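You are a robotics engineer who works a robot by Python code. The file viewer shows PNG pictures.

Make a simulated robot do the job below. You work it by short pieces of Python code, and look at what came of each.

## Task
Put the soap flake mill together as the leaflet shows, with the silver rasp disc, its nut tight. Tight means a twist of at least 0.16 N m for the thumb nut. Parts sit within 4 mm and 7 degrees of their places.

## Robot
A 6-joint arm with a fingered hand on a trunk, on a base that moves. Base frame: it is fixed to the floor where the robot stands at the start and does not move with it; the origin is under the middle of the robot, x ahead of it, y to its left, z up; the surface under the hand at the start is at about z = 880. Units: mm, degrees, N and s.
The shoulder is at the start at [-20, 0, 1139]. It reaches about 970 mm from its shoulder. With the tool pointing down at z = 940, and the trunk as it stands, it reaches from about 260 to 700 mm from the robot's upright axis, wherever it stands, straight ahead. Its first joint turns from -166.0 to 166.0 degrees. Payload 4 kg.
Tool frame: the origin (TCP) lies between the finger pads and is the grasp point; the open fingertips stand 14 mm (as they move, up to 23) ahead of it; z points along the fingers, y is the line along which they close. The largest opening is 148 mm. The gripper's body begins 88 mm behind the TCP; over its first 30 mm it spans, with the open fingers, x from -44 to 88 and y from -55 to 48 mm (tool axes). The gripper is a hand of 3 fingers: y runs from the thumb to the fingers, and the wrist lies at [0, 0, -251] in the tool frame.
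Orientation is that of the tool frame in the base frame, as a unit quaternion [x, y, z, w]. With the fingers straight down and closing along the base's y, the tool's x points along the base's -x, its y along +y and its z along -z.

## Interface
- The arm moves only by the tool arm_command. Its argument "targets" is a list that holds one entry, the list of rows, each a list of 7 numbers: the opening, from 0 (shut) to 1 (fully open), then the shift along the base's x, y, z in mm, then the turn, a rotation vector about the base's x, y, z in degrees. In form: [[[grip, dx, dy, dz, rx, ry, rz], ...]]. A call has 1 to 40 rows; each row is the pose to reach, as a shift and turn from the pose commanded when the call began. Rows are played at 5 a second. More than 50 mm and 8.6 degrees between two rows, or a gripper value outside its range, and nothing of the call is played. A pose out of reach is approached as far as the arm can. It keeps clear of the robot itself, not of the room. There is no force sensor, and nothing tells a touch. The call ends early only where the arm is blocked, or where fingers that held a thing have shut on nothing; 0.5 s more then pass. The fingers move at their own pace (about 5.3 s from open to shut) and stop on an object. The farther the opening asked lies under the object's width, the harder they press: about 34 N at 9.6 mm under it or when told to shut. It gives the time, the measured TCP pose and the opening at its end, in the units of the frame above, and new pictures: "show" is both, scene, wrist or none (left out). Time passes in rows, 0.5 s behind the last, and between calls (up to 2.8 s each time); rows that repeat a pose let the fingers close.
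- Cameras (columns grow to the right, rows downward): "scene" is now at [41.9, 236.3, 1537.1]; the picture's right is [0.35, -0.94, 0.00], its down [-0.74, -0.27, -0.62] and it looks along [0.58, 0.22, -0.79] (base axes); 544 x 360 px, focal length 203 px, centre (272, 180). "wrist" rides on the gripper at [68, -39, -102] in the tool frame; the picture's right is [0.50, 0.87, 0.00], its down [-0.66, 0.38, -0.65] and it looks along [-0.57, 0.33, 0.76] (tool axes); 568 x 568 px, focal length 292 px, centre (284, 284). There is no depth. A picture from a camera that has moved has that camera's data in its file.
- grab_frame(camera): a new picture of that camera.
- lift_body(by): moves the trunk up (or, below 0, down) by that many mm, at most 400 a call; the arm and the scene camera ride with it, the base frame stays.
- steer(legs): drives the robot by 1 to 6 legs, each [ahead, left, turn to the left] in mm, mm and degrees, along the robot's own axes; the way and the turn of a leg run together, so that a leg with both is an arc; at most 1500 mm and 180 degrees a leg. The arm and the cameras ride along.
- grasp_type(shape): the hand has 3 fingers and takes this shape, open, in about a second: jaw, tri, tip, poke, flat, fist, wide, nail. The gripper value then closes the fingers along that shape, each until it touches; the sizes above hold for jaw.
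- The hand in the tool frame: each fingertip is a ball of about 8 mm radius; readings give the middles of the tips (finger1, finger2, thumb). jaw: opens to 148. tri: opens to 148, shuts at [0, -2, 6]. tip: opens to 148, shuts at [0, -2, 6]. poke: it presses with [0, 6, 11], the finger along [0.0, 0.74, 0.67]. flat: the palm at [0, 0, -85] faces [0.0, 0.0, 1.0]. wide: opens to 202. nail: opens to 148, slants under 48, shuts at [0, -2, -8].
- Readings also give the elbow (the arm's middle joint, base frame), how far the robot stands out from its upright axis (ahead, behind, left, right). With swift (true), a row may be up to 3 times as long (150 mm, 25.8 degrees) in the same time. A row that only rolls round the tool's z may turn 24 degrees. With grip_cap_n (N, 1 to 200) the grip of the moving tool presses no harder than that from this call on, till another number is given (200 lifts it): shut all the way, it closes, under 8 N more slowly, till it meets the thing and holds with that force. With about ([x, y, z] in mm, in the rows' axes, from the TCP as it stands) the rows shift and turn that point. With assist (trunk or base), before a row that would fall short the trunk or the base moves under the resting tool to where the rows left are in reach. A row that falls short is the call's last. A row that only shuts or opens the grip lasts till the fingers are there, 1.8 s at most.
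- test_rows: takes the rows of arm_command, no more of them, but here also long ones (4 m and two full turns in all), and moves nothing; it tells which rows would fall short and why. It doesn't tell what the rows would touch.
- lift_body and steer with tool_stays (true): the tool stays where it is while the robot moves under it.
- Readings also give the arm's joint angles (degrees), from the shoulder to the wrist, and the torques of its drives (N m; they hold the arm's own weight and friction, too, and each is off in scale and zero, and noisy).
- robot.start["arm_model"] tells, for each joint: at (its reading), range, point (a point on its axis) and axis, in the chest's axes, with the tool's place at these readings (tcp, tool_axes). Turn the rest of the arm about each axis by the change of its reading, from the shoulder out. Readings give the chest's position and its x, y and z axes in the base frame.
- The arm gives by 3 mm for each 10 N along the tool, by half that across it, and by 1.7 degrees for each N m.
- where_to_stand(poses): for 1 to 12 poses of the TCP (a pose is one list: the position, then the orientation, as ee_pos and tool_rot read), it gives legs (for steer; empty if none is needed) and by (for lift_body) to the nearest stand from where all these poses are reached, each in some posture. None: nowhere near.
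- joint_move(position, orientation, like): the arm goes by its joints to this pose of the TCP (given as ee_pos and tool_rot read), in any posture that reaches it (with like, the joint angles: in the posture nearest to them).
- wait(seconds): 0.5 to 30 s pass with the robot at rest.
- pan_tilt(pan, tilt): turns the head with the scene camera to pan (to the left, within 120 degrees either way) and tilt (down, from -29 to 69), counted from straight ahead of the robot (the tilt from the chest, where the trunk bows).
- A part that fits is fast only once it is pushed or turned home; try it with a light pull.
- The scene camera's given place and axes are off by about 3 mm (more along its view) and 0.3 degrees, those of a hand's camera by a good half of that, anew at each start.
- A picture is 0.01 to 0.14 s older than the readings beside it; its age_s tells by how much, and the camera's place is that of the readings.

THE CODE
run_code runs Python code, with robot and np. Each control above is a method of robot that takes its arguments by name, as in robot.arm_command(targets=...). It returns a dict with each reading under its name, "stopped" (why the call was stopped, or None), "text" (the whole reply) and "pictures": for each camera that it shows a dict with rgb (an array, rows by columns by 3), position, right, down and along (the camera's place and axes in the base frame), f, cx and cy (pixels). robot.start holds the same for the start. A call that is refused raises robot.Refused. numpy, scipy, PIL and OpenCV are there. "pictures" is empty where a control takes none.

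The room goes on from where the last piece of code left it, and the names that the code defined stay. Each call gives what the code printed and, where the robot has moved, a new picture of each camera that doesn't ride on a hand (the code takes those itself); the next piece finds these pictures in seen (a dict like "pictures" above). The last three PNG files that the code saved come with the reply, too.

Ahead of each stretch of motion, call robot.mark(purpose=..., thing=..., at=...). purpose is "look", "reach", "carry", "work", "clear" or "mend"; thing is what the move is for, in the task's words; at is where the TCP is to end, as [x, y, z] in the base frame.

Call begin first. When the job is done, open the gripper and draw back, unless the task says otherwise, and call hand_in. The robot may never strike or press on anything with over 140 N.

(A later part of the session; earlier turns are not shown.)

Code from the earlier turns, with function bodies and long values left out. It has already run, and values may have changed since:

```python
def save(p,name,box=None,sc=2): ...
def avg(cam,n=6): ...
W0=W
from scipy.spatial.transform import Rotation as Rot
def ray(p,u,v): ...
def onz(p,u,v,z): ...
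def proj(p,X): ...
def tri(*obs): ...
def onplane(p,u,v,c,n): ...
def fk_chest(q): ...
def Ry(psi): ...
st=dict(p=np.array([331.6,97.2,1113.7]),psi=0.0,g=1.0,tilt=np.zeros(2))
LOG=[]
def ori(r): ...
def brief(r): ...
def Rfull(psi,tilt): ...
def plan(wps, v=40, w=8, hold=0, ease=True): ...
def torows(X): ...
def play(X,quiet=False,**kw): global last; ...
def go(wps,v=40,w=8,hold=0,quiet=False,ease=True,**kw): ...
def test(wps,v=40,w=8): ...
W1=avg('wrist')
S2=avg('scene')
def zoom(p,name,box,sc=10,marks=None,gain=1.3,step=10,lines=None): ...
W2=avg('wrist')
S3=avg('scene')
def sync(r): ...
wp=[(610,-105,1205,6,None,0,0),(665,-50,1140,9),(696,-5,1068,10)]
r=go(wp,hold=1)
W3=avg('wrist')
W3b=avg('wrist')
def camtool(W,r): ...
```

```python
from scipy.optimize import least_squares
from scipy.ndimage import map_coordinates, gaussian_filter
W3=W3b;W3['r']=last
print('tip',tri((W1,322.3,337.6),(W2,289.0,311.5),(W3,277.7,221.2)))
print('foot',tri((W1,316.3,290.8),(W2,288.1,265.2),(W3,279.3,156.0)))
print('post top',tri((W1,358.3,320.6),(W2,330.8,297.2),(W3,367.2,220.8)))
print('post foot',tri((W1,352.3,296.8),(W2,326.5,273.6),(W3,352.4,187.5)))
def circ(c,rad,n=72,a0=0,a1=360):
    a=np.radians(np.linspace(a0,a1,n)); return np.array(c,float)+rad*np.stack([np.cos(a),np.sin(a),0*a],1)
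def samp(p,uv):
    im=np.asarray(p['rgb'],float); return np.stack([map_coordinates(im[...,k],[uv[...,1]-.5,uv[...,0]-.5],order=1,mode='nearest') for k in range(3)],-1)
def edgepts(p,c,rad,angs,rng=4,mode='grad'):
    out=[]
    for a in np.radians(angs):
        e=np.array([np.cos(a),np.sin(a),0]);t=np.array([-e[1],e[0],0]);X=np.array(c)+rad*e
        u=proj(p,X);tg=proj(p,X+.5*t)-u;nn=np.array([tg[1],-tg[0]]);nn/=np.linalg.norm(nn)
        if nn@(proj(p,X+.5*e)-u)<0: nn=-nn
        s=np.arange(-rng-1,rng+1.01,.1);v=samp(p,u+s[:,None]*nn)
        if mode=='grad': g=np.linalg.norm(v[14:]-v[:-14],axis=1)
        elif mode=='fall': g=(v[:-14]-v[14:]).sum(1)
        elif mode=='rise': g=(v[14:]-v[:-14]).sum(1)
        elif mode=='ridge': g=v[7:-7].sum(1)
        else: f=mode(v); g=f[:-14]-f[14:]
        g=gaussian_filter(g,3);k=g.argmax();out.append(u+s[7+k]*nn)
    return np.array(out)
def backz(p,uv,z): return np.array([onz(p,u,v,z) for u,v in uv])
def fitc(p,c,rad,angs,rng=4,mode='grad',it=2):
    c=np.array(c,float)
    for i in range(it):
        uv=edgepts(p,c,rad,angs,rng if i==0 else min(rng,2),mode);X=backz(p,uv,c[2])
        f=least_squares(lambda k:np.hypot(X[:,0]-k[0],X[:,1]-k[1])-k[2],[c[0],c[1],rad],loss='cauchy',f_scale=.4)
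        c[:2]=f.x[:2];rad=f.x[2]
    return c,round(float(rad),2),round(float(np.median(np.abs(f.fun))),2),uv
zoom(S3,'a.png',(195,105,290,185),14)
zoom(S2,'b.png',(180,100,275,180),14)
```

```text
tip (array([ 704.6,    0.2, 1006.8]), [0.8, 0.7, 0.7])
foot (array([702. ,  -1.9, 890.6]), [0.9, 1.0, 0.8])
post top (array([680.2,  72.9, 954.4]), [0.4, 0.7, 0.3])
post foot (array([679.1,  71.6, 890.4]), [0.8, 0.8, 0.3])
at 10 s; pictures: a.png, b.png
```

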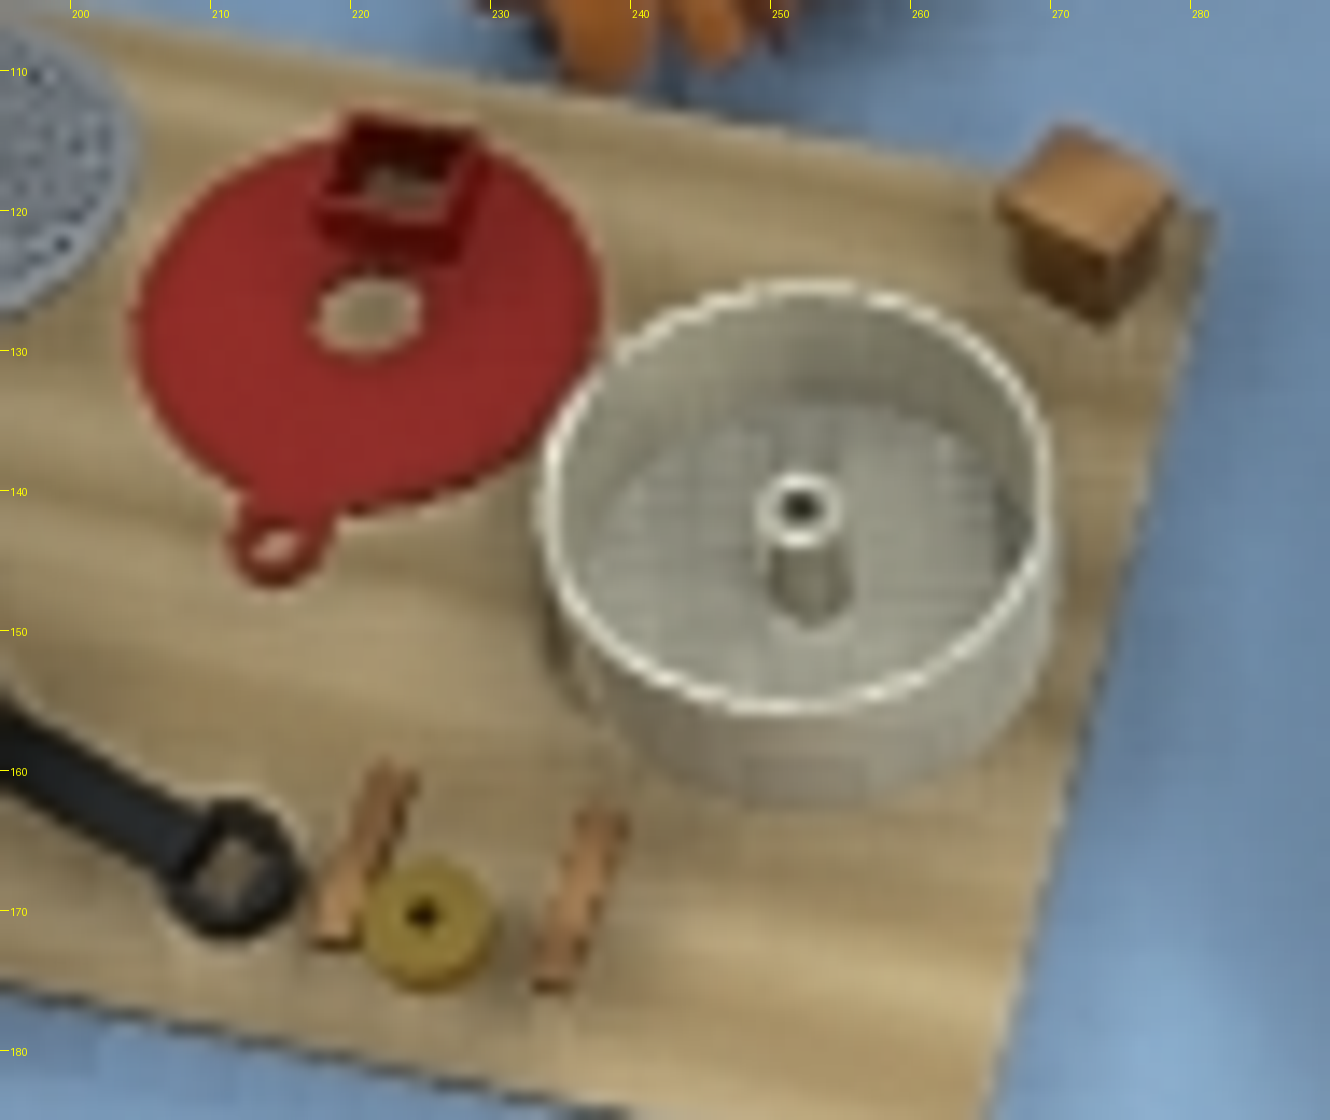

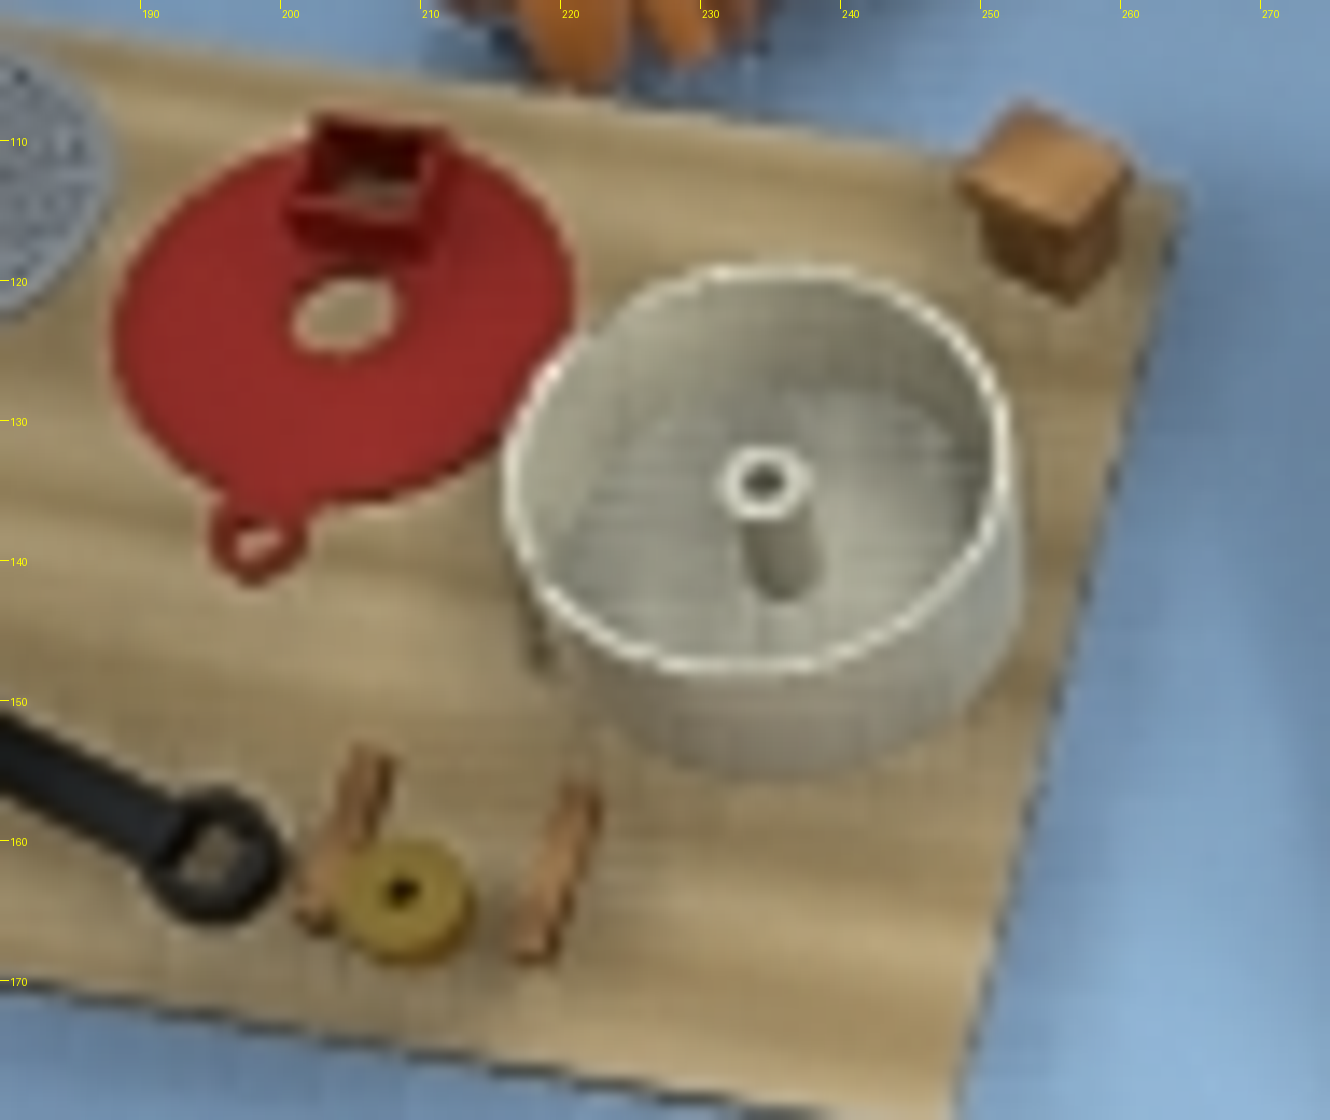

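```python
for z in (930,940):
    for p in (S3,S2): print(fitc(p,onz(p,*((251.8,140.2) if p is S3 else (234.2,133)),z),61,np.arange(0,360,10),2,'ridge')[:3])
print(onz(S3,253,162.6,885),onz(S3,251.5,156,935))
robot.mark(purpose='reach',thing='bowl',at=[390,512,1010])
r=go([(680,85,1070,10)])
W4=avg('wrist');W4['r']=r
wp=[(615,320,1075),(530,480,1060),(390,512,1010)]
test(wp)
r=go(wp)
W5=avg('wrist');W5['r']=r
save(W4,'a.png',None,2);save(W5,'b.png',None,2)
```

```text
(array([397.2, 510.5, 930. ]), 62.02, 0.38)
(array([397.7, 511.4, 930. ]), 61.63, 0.56)
(array([391.2, 506.8, 940. ]), 60.99, 0.42)
(array([391.3, 506.6, 940. ]), 60.59, 0.47)
[338.4 483.9 885. ] [335.8 483.5 935. ]
t 11.0 pos [678.9, 84.9, 1068.6] err [-1.1 -0.1 -1.4] psi 10.0 tilt [-0.14, 0.33] w 148.0 stopped None
  q [-0.4, 48.6, 0.0, 41.2, -0.2, 83.7, -97.1] tq [0.1, -26.77, -0.55, -7.5, 0.09, -0.13, -0.18] 
  tips [[70.6, 40.6, 5.1], [-71.0, 40.8, 5.5], [0.2, -81.8, 6.1]] chest [-26.3, 51.9, 1142.8] elbow [334.4, 66.2, 1319.9]
16 every row is in reach
fingertips at the last pose, as now bent (base frame): [[312.0, 541.0, 1003.0], [452.0, 566.0, 1003.0], [403.0, 432.0, 1003.0]]
t 14.7 pos [389.6, 511.3, 1010.1] err [-0.4 -0.7  0.1] psi 10.0 tilt [-0.1, -0.12] w 148.0 stopped None
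  q [-48.8, 37.4, 0.0, 76.7, -5.9, 61.5, -46.1] tq [-2.43, -22.97, -0.52, -7.79, 0.02, -0.02, -0.11] 
  tips [[70.6, 40.6, 5.1], [-71.0, 40.8, 5.5], [0.2, -81.8, 6.1]] chest [-26.3, 51.8, 1142.8] elbow [198.4, 252.3, 1392.3]
at 15 s; pictures: scene, a.png, b.png
```

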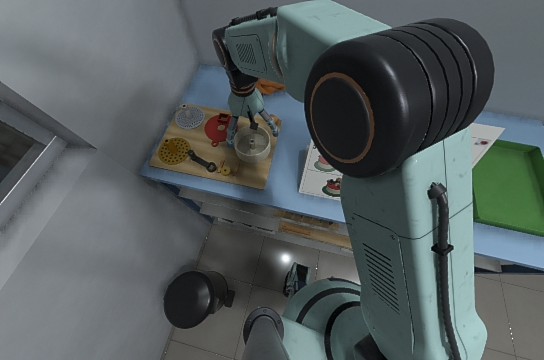

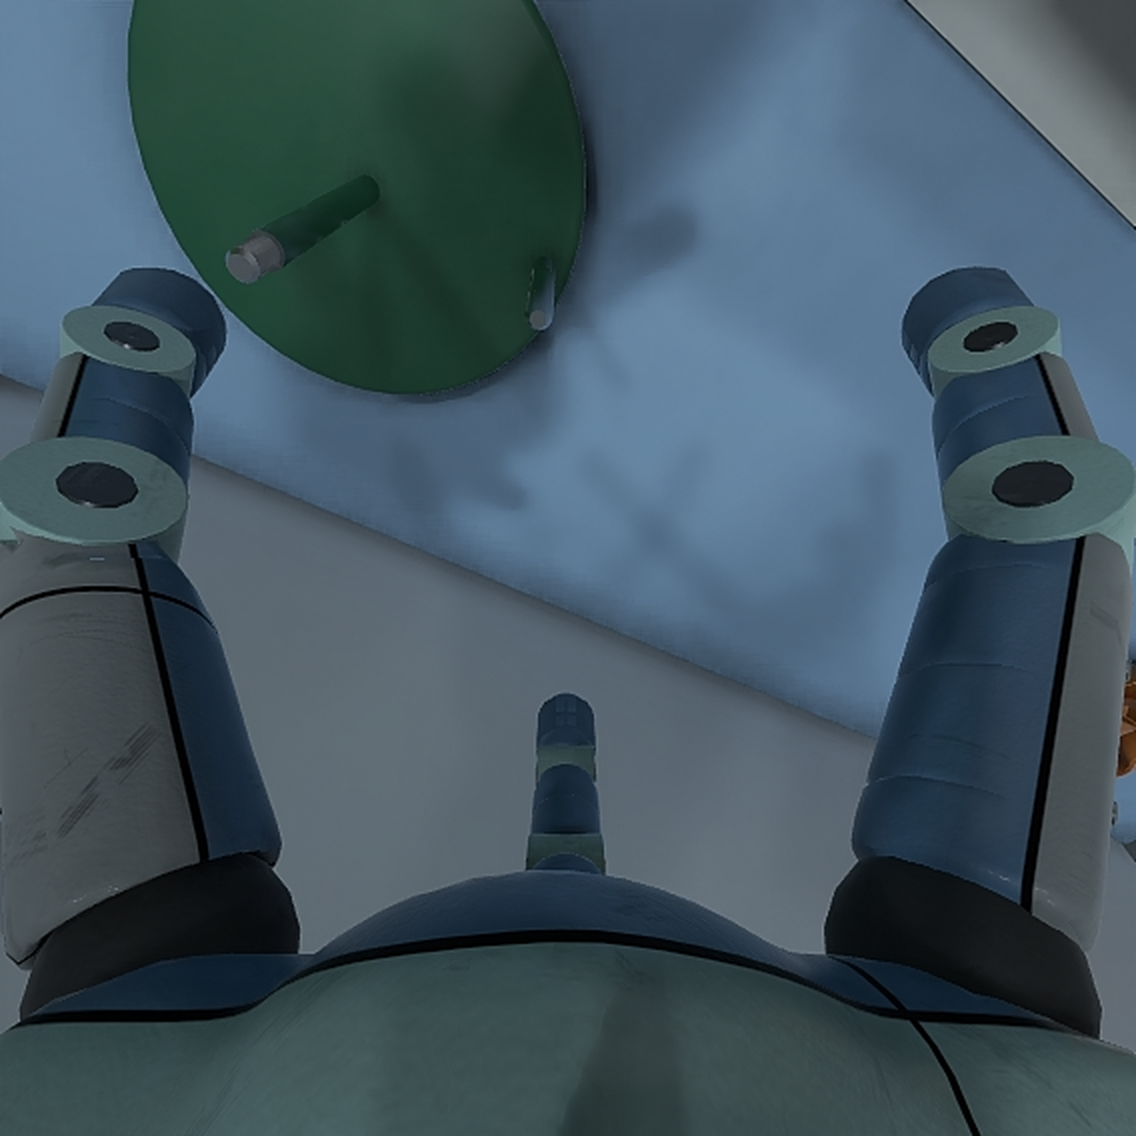

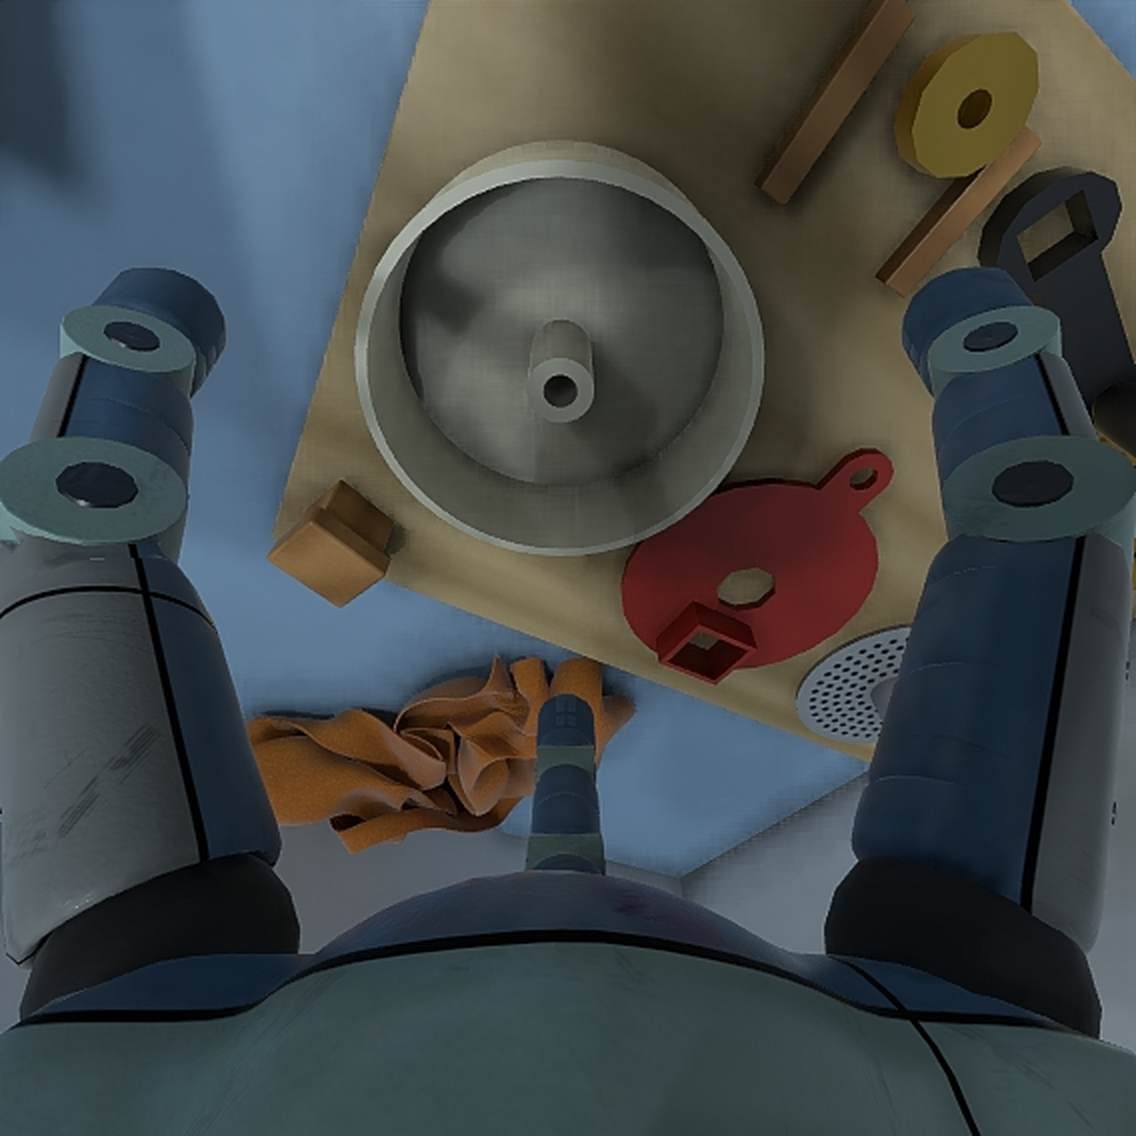

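```python
zoom(W4,'a.png',(105,80,285,175),8,gain=1.8)
zoom(W5,'b.png',(370,0,568,170),7,gain=1.6)
for z in (926,930,934):
    print(z,fitc(W5,onz(W5,280,196,z),62,np.r_[-30:110:5],5,'fall')[:3],fitc(W5,onz(W5,280,196,z),62,np.r_[0:360:5],5,'ridge')[:3])
print('tube top',tri((W5,280.3,195.3),(S3,252.2,141.2),(S2,234.6,134.3)))
print('nut top',tri((W5,487,54),(S3,225.2,170.3),(S2,208.8,163.6)))
print('lid hole',tri((W5,373.5,294),(S3,221.3,127.4),(S2,204.6,122.4)))
print('ear hole',tri((W5,432,238.5),(S3,214.6,143.9),(S2,198.3,138.7)))
print('crank hole',tri((W5,528,117),(S3,211.6,167.2),(S2,195.3,161.3)))
print('rail end',tri((W5,386,96),(S3,238,162.5),(S2,221.7,156)))
print('board corner',tri((W5,137.5,268),(S3,281.7,120),(S2,264.7,113.3)))
```

```text
926 (array([397.3, 513.3, 926. ]), 62.54, 0.12) (array([398.2, 514.5, 926. ]), 64.7, 0.19)
930 (array([395.9, 512.2, 930. ]), 61.24, 0.12) (array([395.7, 513.7, 930. ]), 64.18, 0.25)
934 (array([394.9, 511.6, 934. ]), 64.7, 0.06) (array([393.9, 512.1, 934. ]), 63.07, 0.22)
tube top (array([395.1, 510.5, 926.1]), [1.1, 0.8, 0.3])
nut top (array([265. , 551.4, 906.8]), [0.8, 0.3, 0.5])
lid hole (array([423.4, 654.9, 898.2]), [0.6, 0.2, 0.5])
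ear hole (array([350.7, 644.4, 893.9]), [1.5, 0.5, 1.0])
crank hole (array([260.5, 604.9, 898.6]), [2.4, 1.3, 1.2])
rail end (array([312.3, 528.2, 897.2]), [0.5, 0.4, 0.7])
board corner (array([561.8, 462.4, 878.6]), [1.1, 0.8, 0.5])
at 15 s; pictures: a.png, b.png
```

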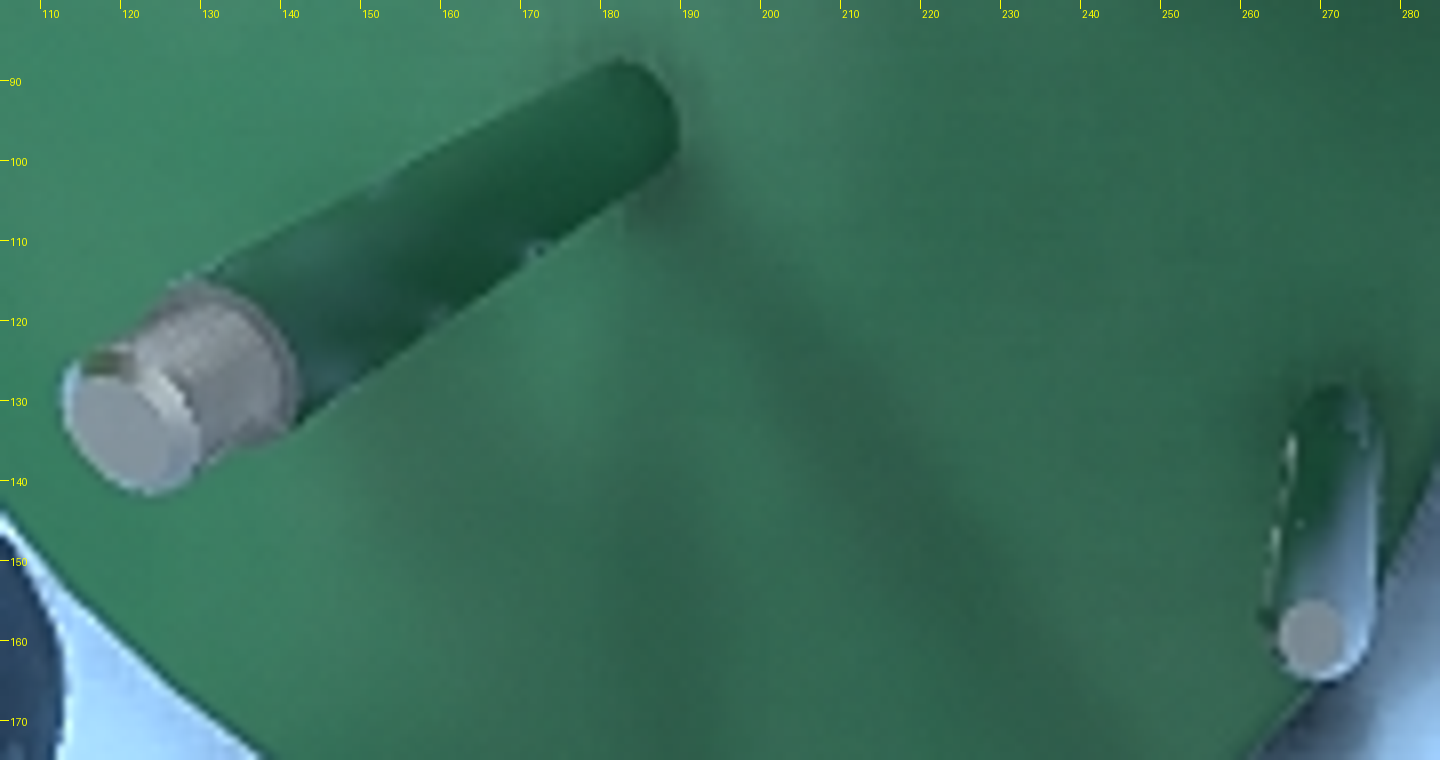

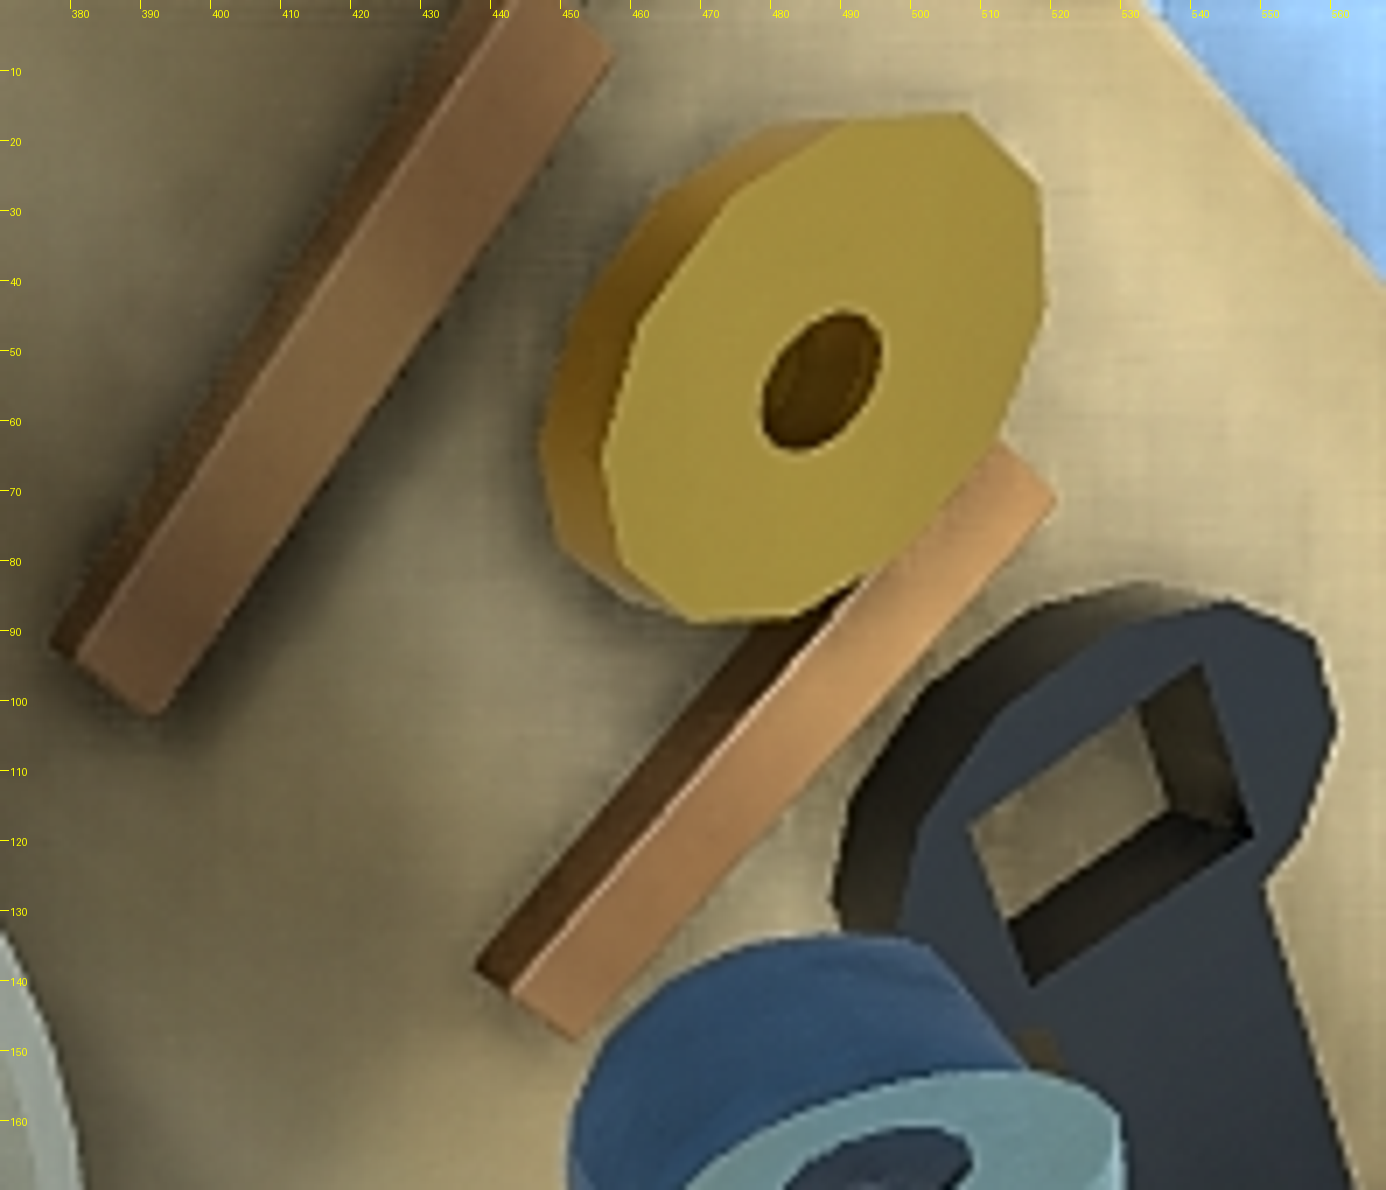

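```python
print('tip',tri((W3,277.7,221.2),(W4,121.6,133.7)),tri((W1,322.3,337.6),(W2,289.0,311.5),(W3,277.7,221.2),(W4,121.6,133.7)))
print('foot',tri((W3,279.3,156.0),(W4,183.3,94.4)))
print('post top',tri((W3,367.2,220.8),(W4,269,159.7)))
print('post foot',tri((W3,352.4,187.5),(W4,272,133.5)))
print('tipdia',np.linalg.norm(onz(W3,271,219,1008)-onz(W3,284.6,219,1008)),np.linalg.norm(onz(W3,272.7,221,1010)-onz(W3,282.7,221,1010)),np.linalg.norm(onz(W3,270.3,207,995)-onz(W3,286,207,995)))
print('shoulder',tri((W3,278,208.4),(W4,132.3,125.3)))
for z in (928,932,936):
    c,rad,e,uv=fitc(W5,[396,513,z],65,np.r_[-40:60:4,100:170:4,270:320:4],2,'grad');print(z,c,rad,e)
    ci,radi,e,uvi=fitc(W5,[396,513,z],61.5,np.r_[0:360:4],3,'rise');print('  inner',ci,radi,e)
    for zb in (880,883,886): print('   bottom near edge radius',zb,np.linalg.norm(onz(W5,281,70,zb)[:2]-c[:2]).round(1))
zoom(W5,'a.png',(170,60,390,290),5,marks=np.vstack([uv,uvi]),gain=1.6)
for p in (W3,W4,W5):
    a,b=camtool(p,p['r']);print(a.round(2).tolist(),(b.T*1000).ravel())
```

```text
tip (array([ 701.2,   -2.8, 1014.2]), [0.8, 0.8]) (array([ 701.5,   -2.5, 1011.2]), [0.8, 1.2, 1.7, 1.1])
foot (array([700.9,  -3.6, 896.2]), [0.4, 0.4])
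post top (array([678.4,  68.8, 961.8]), [0.3, 0.3])
post foot (array([677.7,  68.1, 897.6]), [0.6, 0.6])
tipdia 8.334833976905493 6.082754735996621 10.096546804487838
shoulder (array([700.7,  -3.4, 999.6]), [0.5, 0.5])
928 [395.6 514.7 928. ] 64.87 0.23
  inner [397.2 513.4 928. ] 63.01 0.09
   bottom near edge radius 880 66.8
   bottom near edge radius 883 67.0
   bottom near edge radius 886 67.2
932 [395.7 512.2 932. ] 65.35 0.09
  inner [395.7 512.2 932. ] 61.64 0.08
   bottom near edge radius 880 65.3
   bottom near edge radius 883 65.5
   bottom near edge radius 886 65.7
936 [394.2 511.1 936. ] 63.91 0.09
  inner [394.3 511.1 936. ] 60.27 0.06
   bottom near edge radius 880 63.4
   bottom near edge radius 883 63.7
   bottom near edge radius 886 63.9
[67.21, -40.23, -102.2] [ 500.9  865.5    2.3 -652.6  379.5 -655.9 -568.6  327.1  754.8]
[67.03, -39.94, -101.43] [ 500.1  865.9    3.  -652.1  378.8 -656.8 -569.9  326.5  754.1]
[67.43, -39.39, -102.14] [ 499.8  866.2   -0.2 -656.8  378.9 -651.9 -564.6  326.   758.2]
at 15 s; pictures: a.png
```

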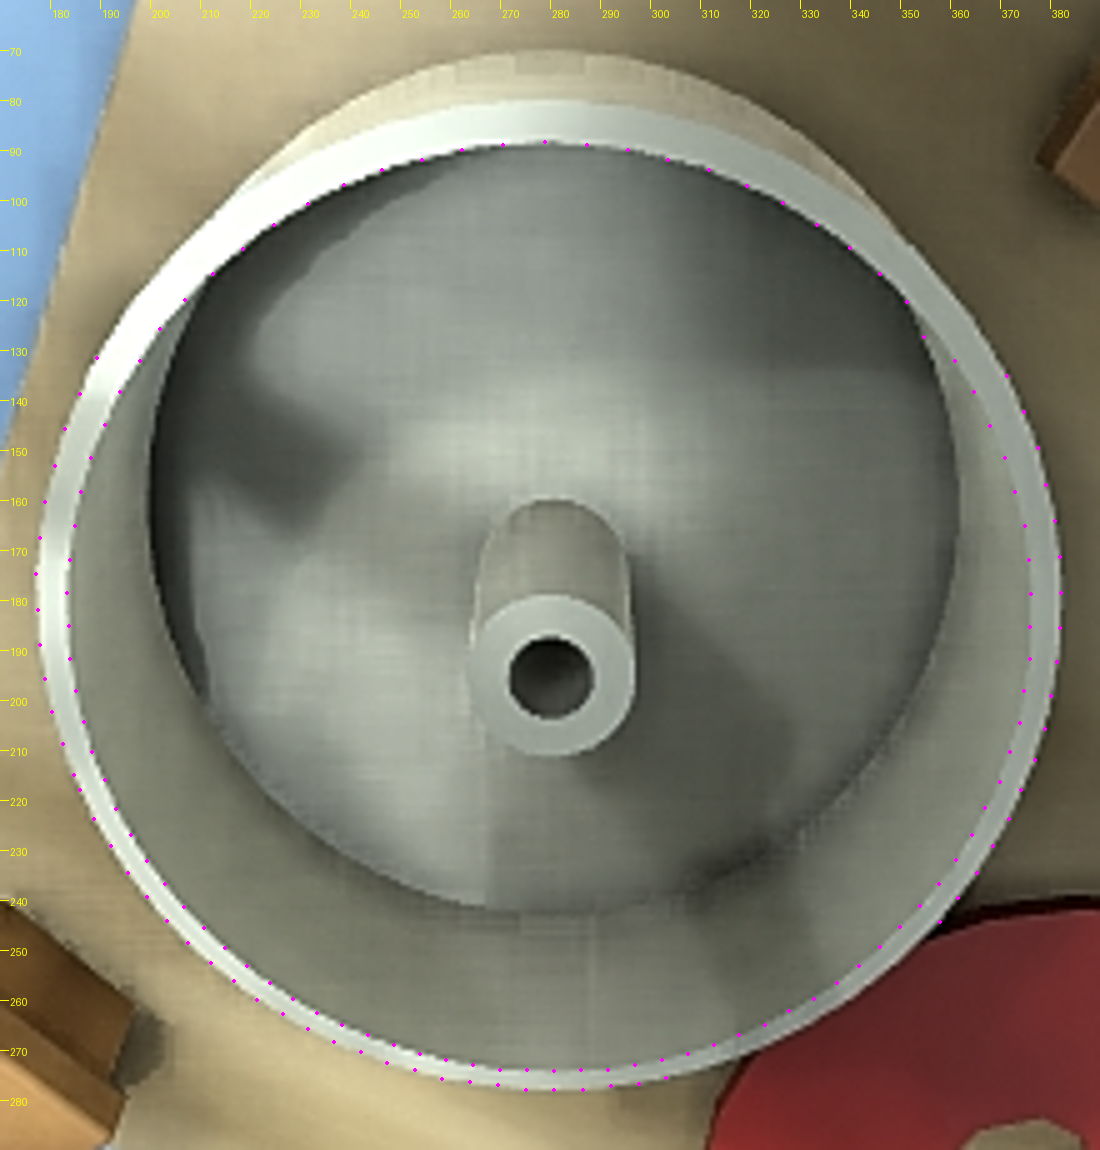

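```python
def shot(name=None,sc=2):
    p=avg('wrist');p['r']=last;p['cmd']={k:np.copy(v) for k,v in st.items()}
    if name: zoom(p,name,(0,0,568,568),sc,step=50)
    return p
W3['cmd']=dict(p=np.array([696,-5,1068.]),psi=10.,tilt=np.zeros(2));W4['cmd']=dict(p=np.array([680,85,1070.]),psi=10.,tilt=np.zeros(2));W5['cmd']=dict(p=np.array([390,512,1010.]),psi=10.,tilt=np.zeros(2))
robot.mark(purpose='reach',thing='bowl',at=[394,510.8,934])
r=go([(394,510.8,965,10,146),(394,510.8,934,10,140)],v=25)
W6=shot('a.png')
for z in (934,937,940,943):
    print(z,fitc(W5,[394,511,z],60.3*(1112-z)/176,np.r_[0:360:4],4,'rise')[:3])
    c0=onz(W6,*proj(W6,[393.5,510.5,938]),z)
    print('  ',fitc(W6,c0,59.6*(1036-z)/98,np.r_[-40:120:4,190:250:4],12,'rise')[:3])
```

```text
t 16.0 pos [392.5, 511.4, 933.5] err [-1.5  0.6 -0.5] psi 10.0 tilt [-0.11, -0.01] w 137.5 stopped None
  q [-47.9, 43.2, 0.0, 79.3, -6.3, 53.1, -46.1] tq [-2.53, -24.25, -0.49, -6.47, 0.01, -0.18, -0.09] 
  tips [[63.6, 35.7, 8.6], [-63.7, 36.5, 6.6], [-0.4, -75.5, 7.4]] chest [-26.3, 51.9, 1142.8] elbow [215.4, 275.0, 1361.0]
934 (array([395. , 511.7, 934. ]), 60.95, 0.08)
   (array([396.2, 513.7, 934. ]), 62.32, 0.06)
937 (array([393.9, 510.8, 937. ]), 59.93, 0.08)
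   (array([394.3, 512.1, 937. ]), 60.49, 0.06)
940 (array([392.8, 510. , 940. ]), 58.9, 0.09)
   (array([392.5, 510.5, 940. ]), 58.66, 0.06)
943 (array([391.7, 509.1, 943. ]), 57.87, 0.07)
   (array([390.6, 509. , 943. ]), 56.83, 0.05)
at 16 s; pictures: scene, a.png
```

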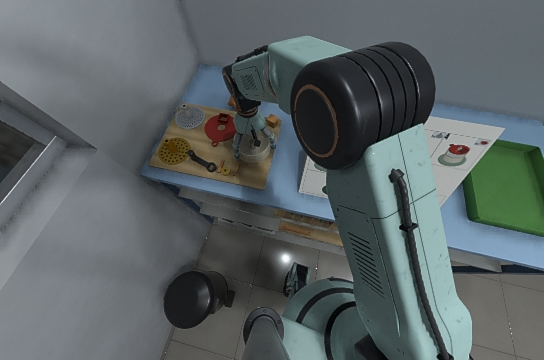

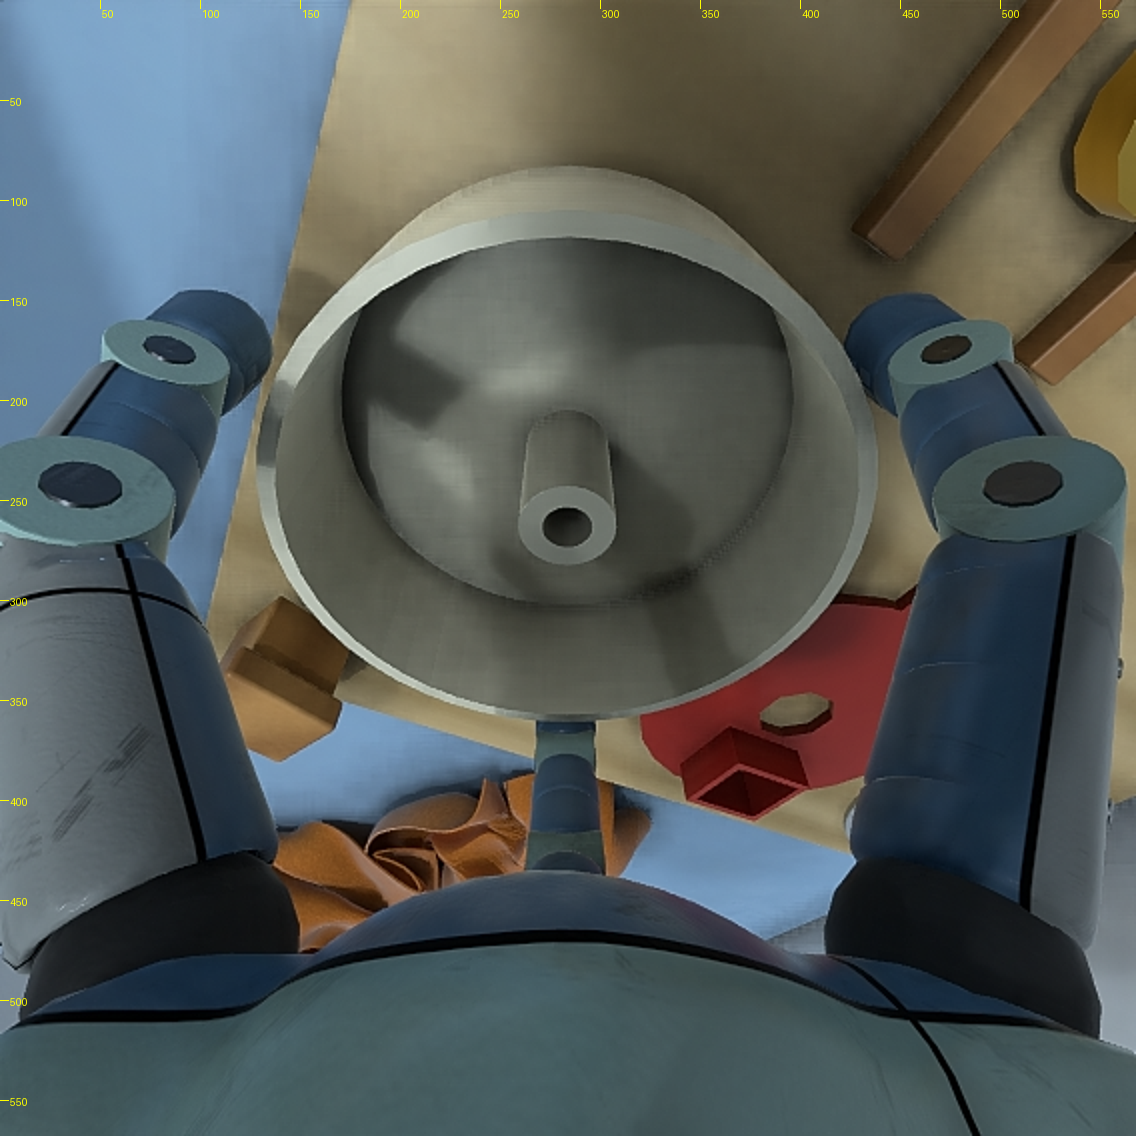

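```python
def grip(width,n=1,**kw):
    x=np.r_[st['p'],st['psi'],width/148,st['tilt']]; return play(np.array([x]*n),**kw)
r=grip(0,1,grip_cap_n=15)
W7=shot('a.png')
if 115<r['grip_width']<132:
    robot.mark(purpose='carry',thing='bowl',at=[701,-3,941])
    r=go([(394,510.8,960),(405,508,1010)],v=25)
    W8=shot('b.png')
```

```text
t 17.3 pos [392.4, 511.5, 933.8] err [-1.6  0.7 -0.2] psi 10.0 tilt [-0.11, -0.01] w 121.3 stopped None
  q [-47.9, 43.2, 0.0, 79.3, -6.4, 53.2, -46.0] tq [-2.43, -23.37, -0.41, -6.99, -0.05, -0.03, -0.09] 
  tips [[58.8, 33.5, 6.2], [-58.9, 33.9, 5.4], [-0.4, -66.4, 6.3]] chest [-26.4, 51.9, 1142.8] elbow [214.6, 273.3, 1358.7]
t 18.6 pos [404.9, 509.0, 1006.9] err [-0.1  1.  -3.1] psi 10.0 tilt [-0.0, 0.0] w 119.7 stopped None
  q [-47.5, 38.5, 0.0, 74.5, -5.6, 62.6, -47.6] tq [-2.61, -23.73, -0.52, -7.92, -0.02, -0.08, -0.1] 
  tips [[57.3, 33.2, 5.8], [-58.9, 33.9, 5.4], [-0.5, -67.0, 7.2]] chest [-26.3, 52.0, 1142.8] elbow [204.3, 256.1, 1384.7]
at 19 s; pictures: scene, a.png, b.png
```

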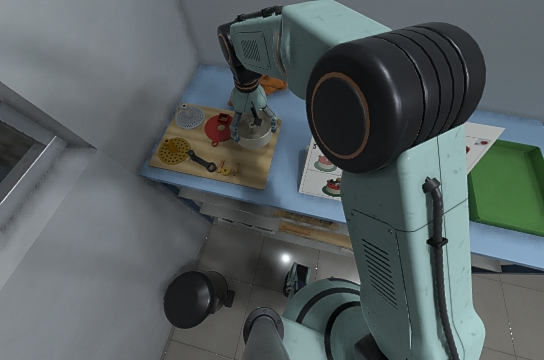

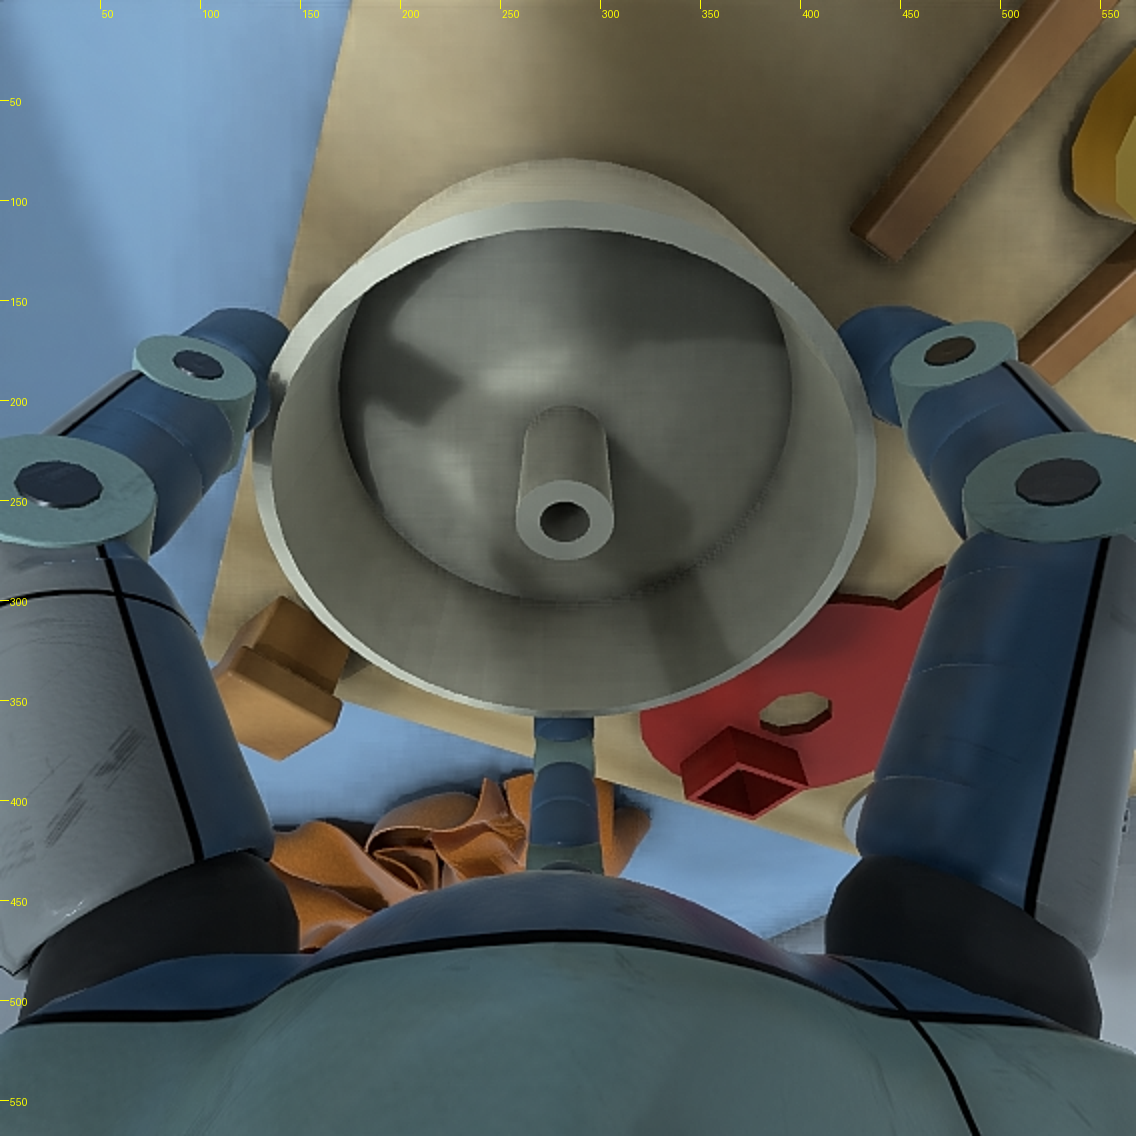

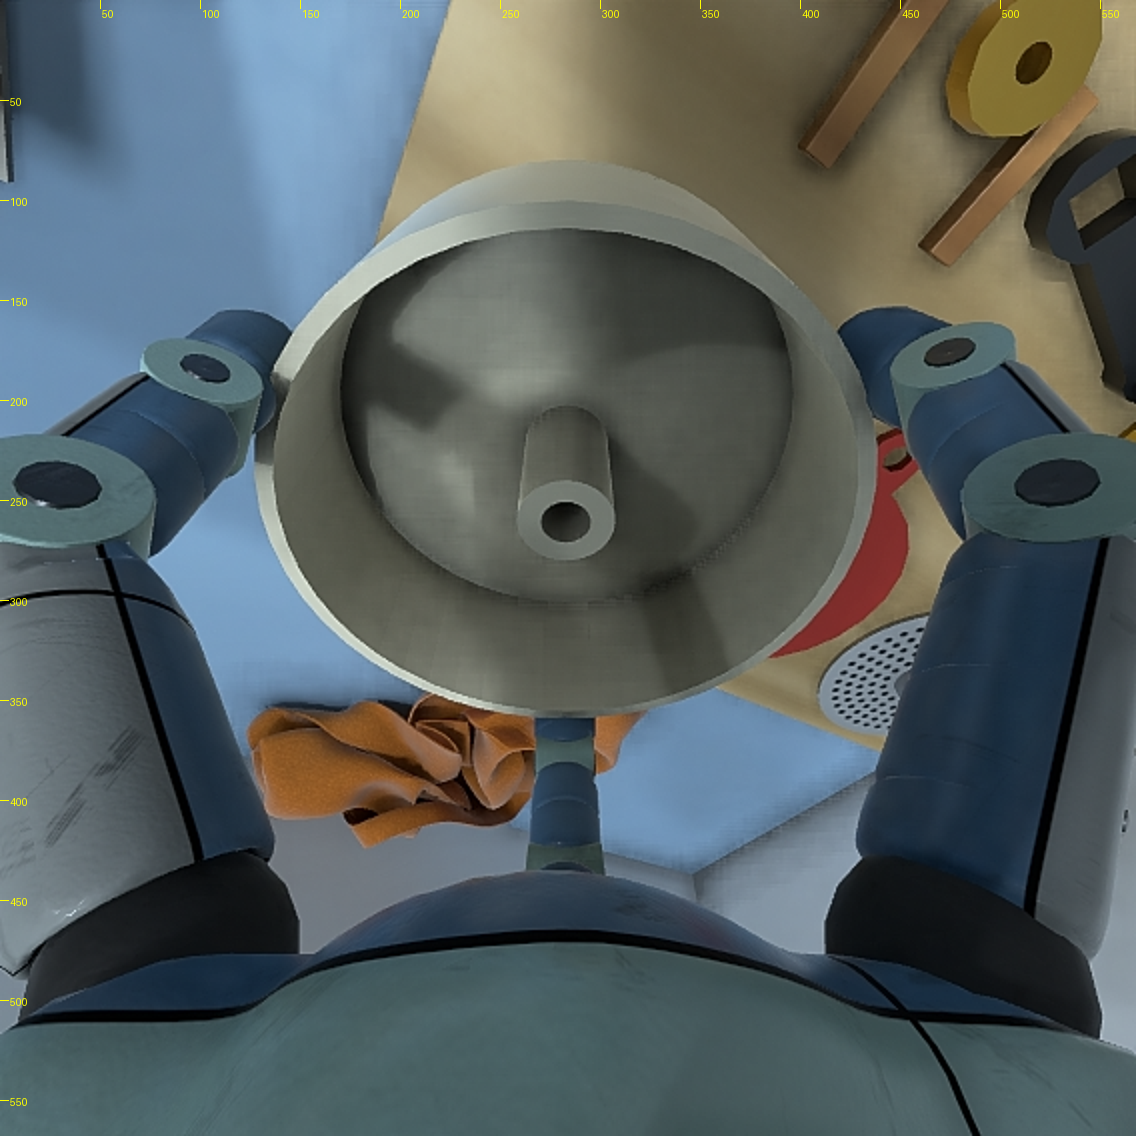

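```python
a_=np.radians(40.86);CR=np.array([.5,np.sqrt(3)/2,0]);e_=np.array([-np.sqrt(3)/2,.5,0])
CA=e_*np.sin(a_)+np.array([0,0,1])*np.cos(a_);CD=np.cross(CA,CR);CP=np.array([67.3,-39.6,-102.0]);print(CD*1000,CA*1000)
def camat(W,p=(0,0,0),psi=0,tilt=(0,0)):
    M=Rfull(float(psi),tilt).as_matrix()
    return dict(rgb=W['rgb'],position=np.array(p,float)+M@CP,right=M@CR,down=M@CD,along=M@CA,f=W['f'],cx=284.,cy=284.)
def camcmd(W): return camat(W,W['cmd']['p'],W['cmd']['psi'],W['cmd']['tilt'])
def fitbody(p,c0,rings,free_tilt=True):
    # rings: (radius, dz, uv points)
    def res(k):
        n=Rot.from_rotvec(np.radians([k[3],k[4],0])).apply([0,0,1]);out=[]
        for rad,dz,uv in rings:
            c=k[:3]+n*dz; out+= [np.linalg.norm(onplane(p,u,v,c,n)-c)-rad for u,v in uv]
        return np.r_[out,k[3:]*(0.01 if free_tilt else 100)]
    f=least_squares(res,np.r_[c0,0,0],loss='soft_l1',f_scale=.2);return f.x,np.median(np.abs(f.fun))
for nm,Wx in (('W6',W6),('W8',W8)):
    p=camat(Wx,psi=10)
    c,rad,e,uv=fitc(p,[0,0,5],59.2,np.r_[0:360:4],8,'rise');print(nm,'rim',c,rad,e)
    k,e=fitbody(p,c,[(59.2,0,uv)]);print('  pose',k.round(2).tolist(),e)
    for zf in (-40,-43,-46):
        c2,rad2,e,uv2=fitc(p,[0,0,zf],59.2*(102-zf)/145,np.r_[-90:10:4,70:170:4],5,'rise');print('  floor',c2,rad2,e)
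    for zt in (-6,-8,-10):
        c3,rad3,e,uv3=fitc(p,onz(p,283.2,262,zt),5.5,np.r_[0:360:10],4,'rise');print('  hole',c3,rad3,e)
    for zb in (-45,-50): print('  bottom',np.linalg.norm(onz(p,284,83.3 if nm=='W6' else 79.8,zb)[:2]-k[:2]))
print('rail foot',tri((W5,377,92),(W6,426,115.5),(W8,399,73.5)),'rail top',tri((W5,392,102),(W6,449.5,130.5),(W8,414,83.5)))
print('nut top',tri((W5,487.3,54.3),(W8,516.7,31.3)),'lid hole',tri((W5,373.5,294),(W6,398,356.5)))
for Wx in (W3,W4):
    p=camcmd(Wx);print(Wx['position'],p['position'])
print(tri((camcmd(W3),277.7,221.2),(camcmd(W4),121.6,133.7)),tri((camcmd(W3),279.3,156.0),(camcmd(W4),183.3,94.4)))
```

```text
[-655.   378.2 -654.2] [-566.6  327.1  756.3]
W6 rim [ 1.2 -0.1  5. ] 59.39 0.08
  pose [0.98, -0.27, 5.23, 0.11, -0.07] 0.08219885865330667
  floor [  2.8   1.1 -40. ] 60.27 0.37
  floor [  3.3   1.7 -43. ] 61.21 0.23
  floor [  4.3   2.6 -46. ] 62.4 0.14
  hole [ 2.8  1.3 -6. ] 5.69 0.04
  hole [ 4.   2.3 -8. ] 5.8 0.03
  hole [  5.1   3.3 -10. ] 5.9 0.04
  bottom 62.33038573919528
  bottom 61.77486648832944
W8 rim [ 0.2 -1.1  5. ] 59.11 0.09
  pose [0.34, -1.15, 4.73, 0.24, -0.05] 0.06423927089061365
  floor [  1.8   0.1 -40. ] 59.95 0.37
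  floor [  3.2   1.1 -43. ] 61.31 0.41
  floor [  4.4   2.1 -46. ] 62.53 0.33
  hole [ 2.   0.2 -6. ] 5.68 0.04
  hole [ 3.1  1.1 -8. ] 5.79 0.04
  hole [  4.2   2.1 -10. ] 5.89 0.04
  bottom 62.48130017242747
  bottom 61.96674061595582
rail foot (array([314.8, 523.6, 896.2]), [0.8, 0.3, 0.8]) rail top (array([312.8, 532.4, 903.8]), [0.7, 0.4, 0.9])
nut top (array([260.3, 559.5, 892.3]), [0.5, 0.5]) lid hole (array([424.5, 656.4, 897.2]), [0.1, 0.1])
[ 635.3  -54.3 1169.7] [ 636.6  -55.7 1170. ]
[ 620.4   34.2 1170.5] [ 620.6   34.3 1172. ]
(array([ 704.1,   -3.2, 1011.8]), [1.2, 1.2]) (array([704.4,  -3.6, 890.3]), [1.2, 1.2])
at 19 s; pictures: none, as the robot has not moved
```

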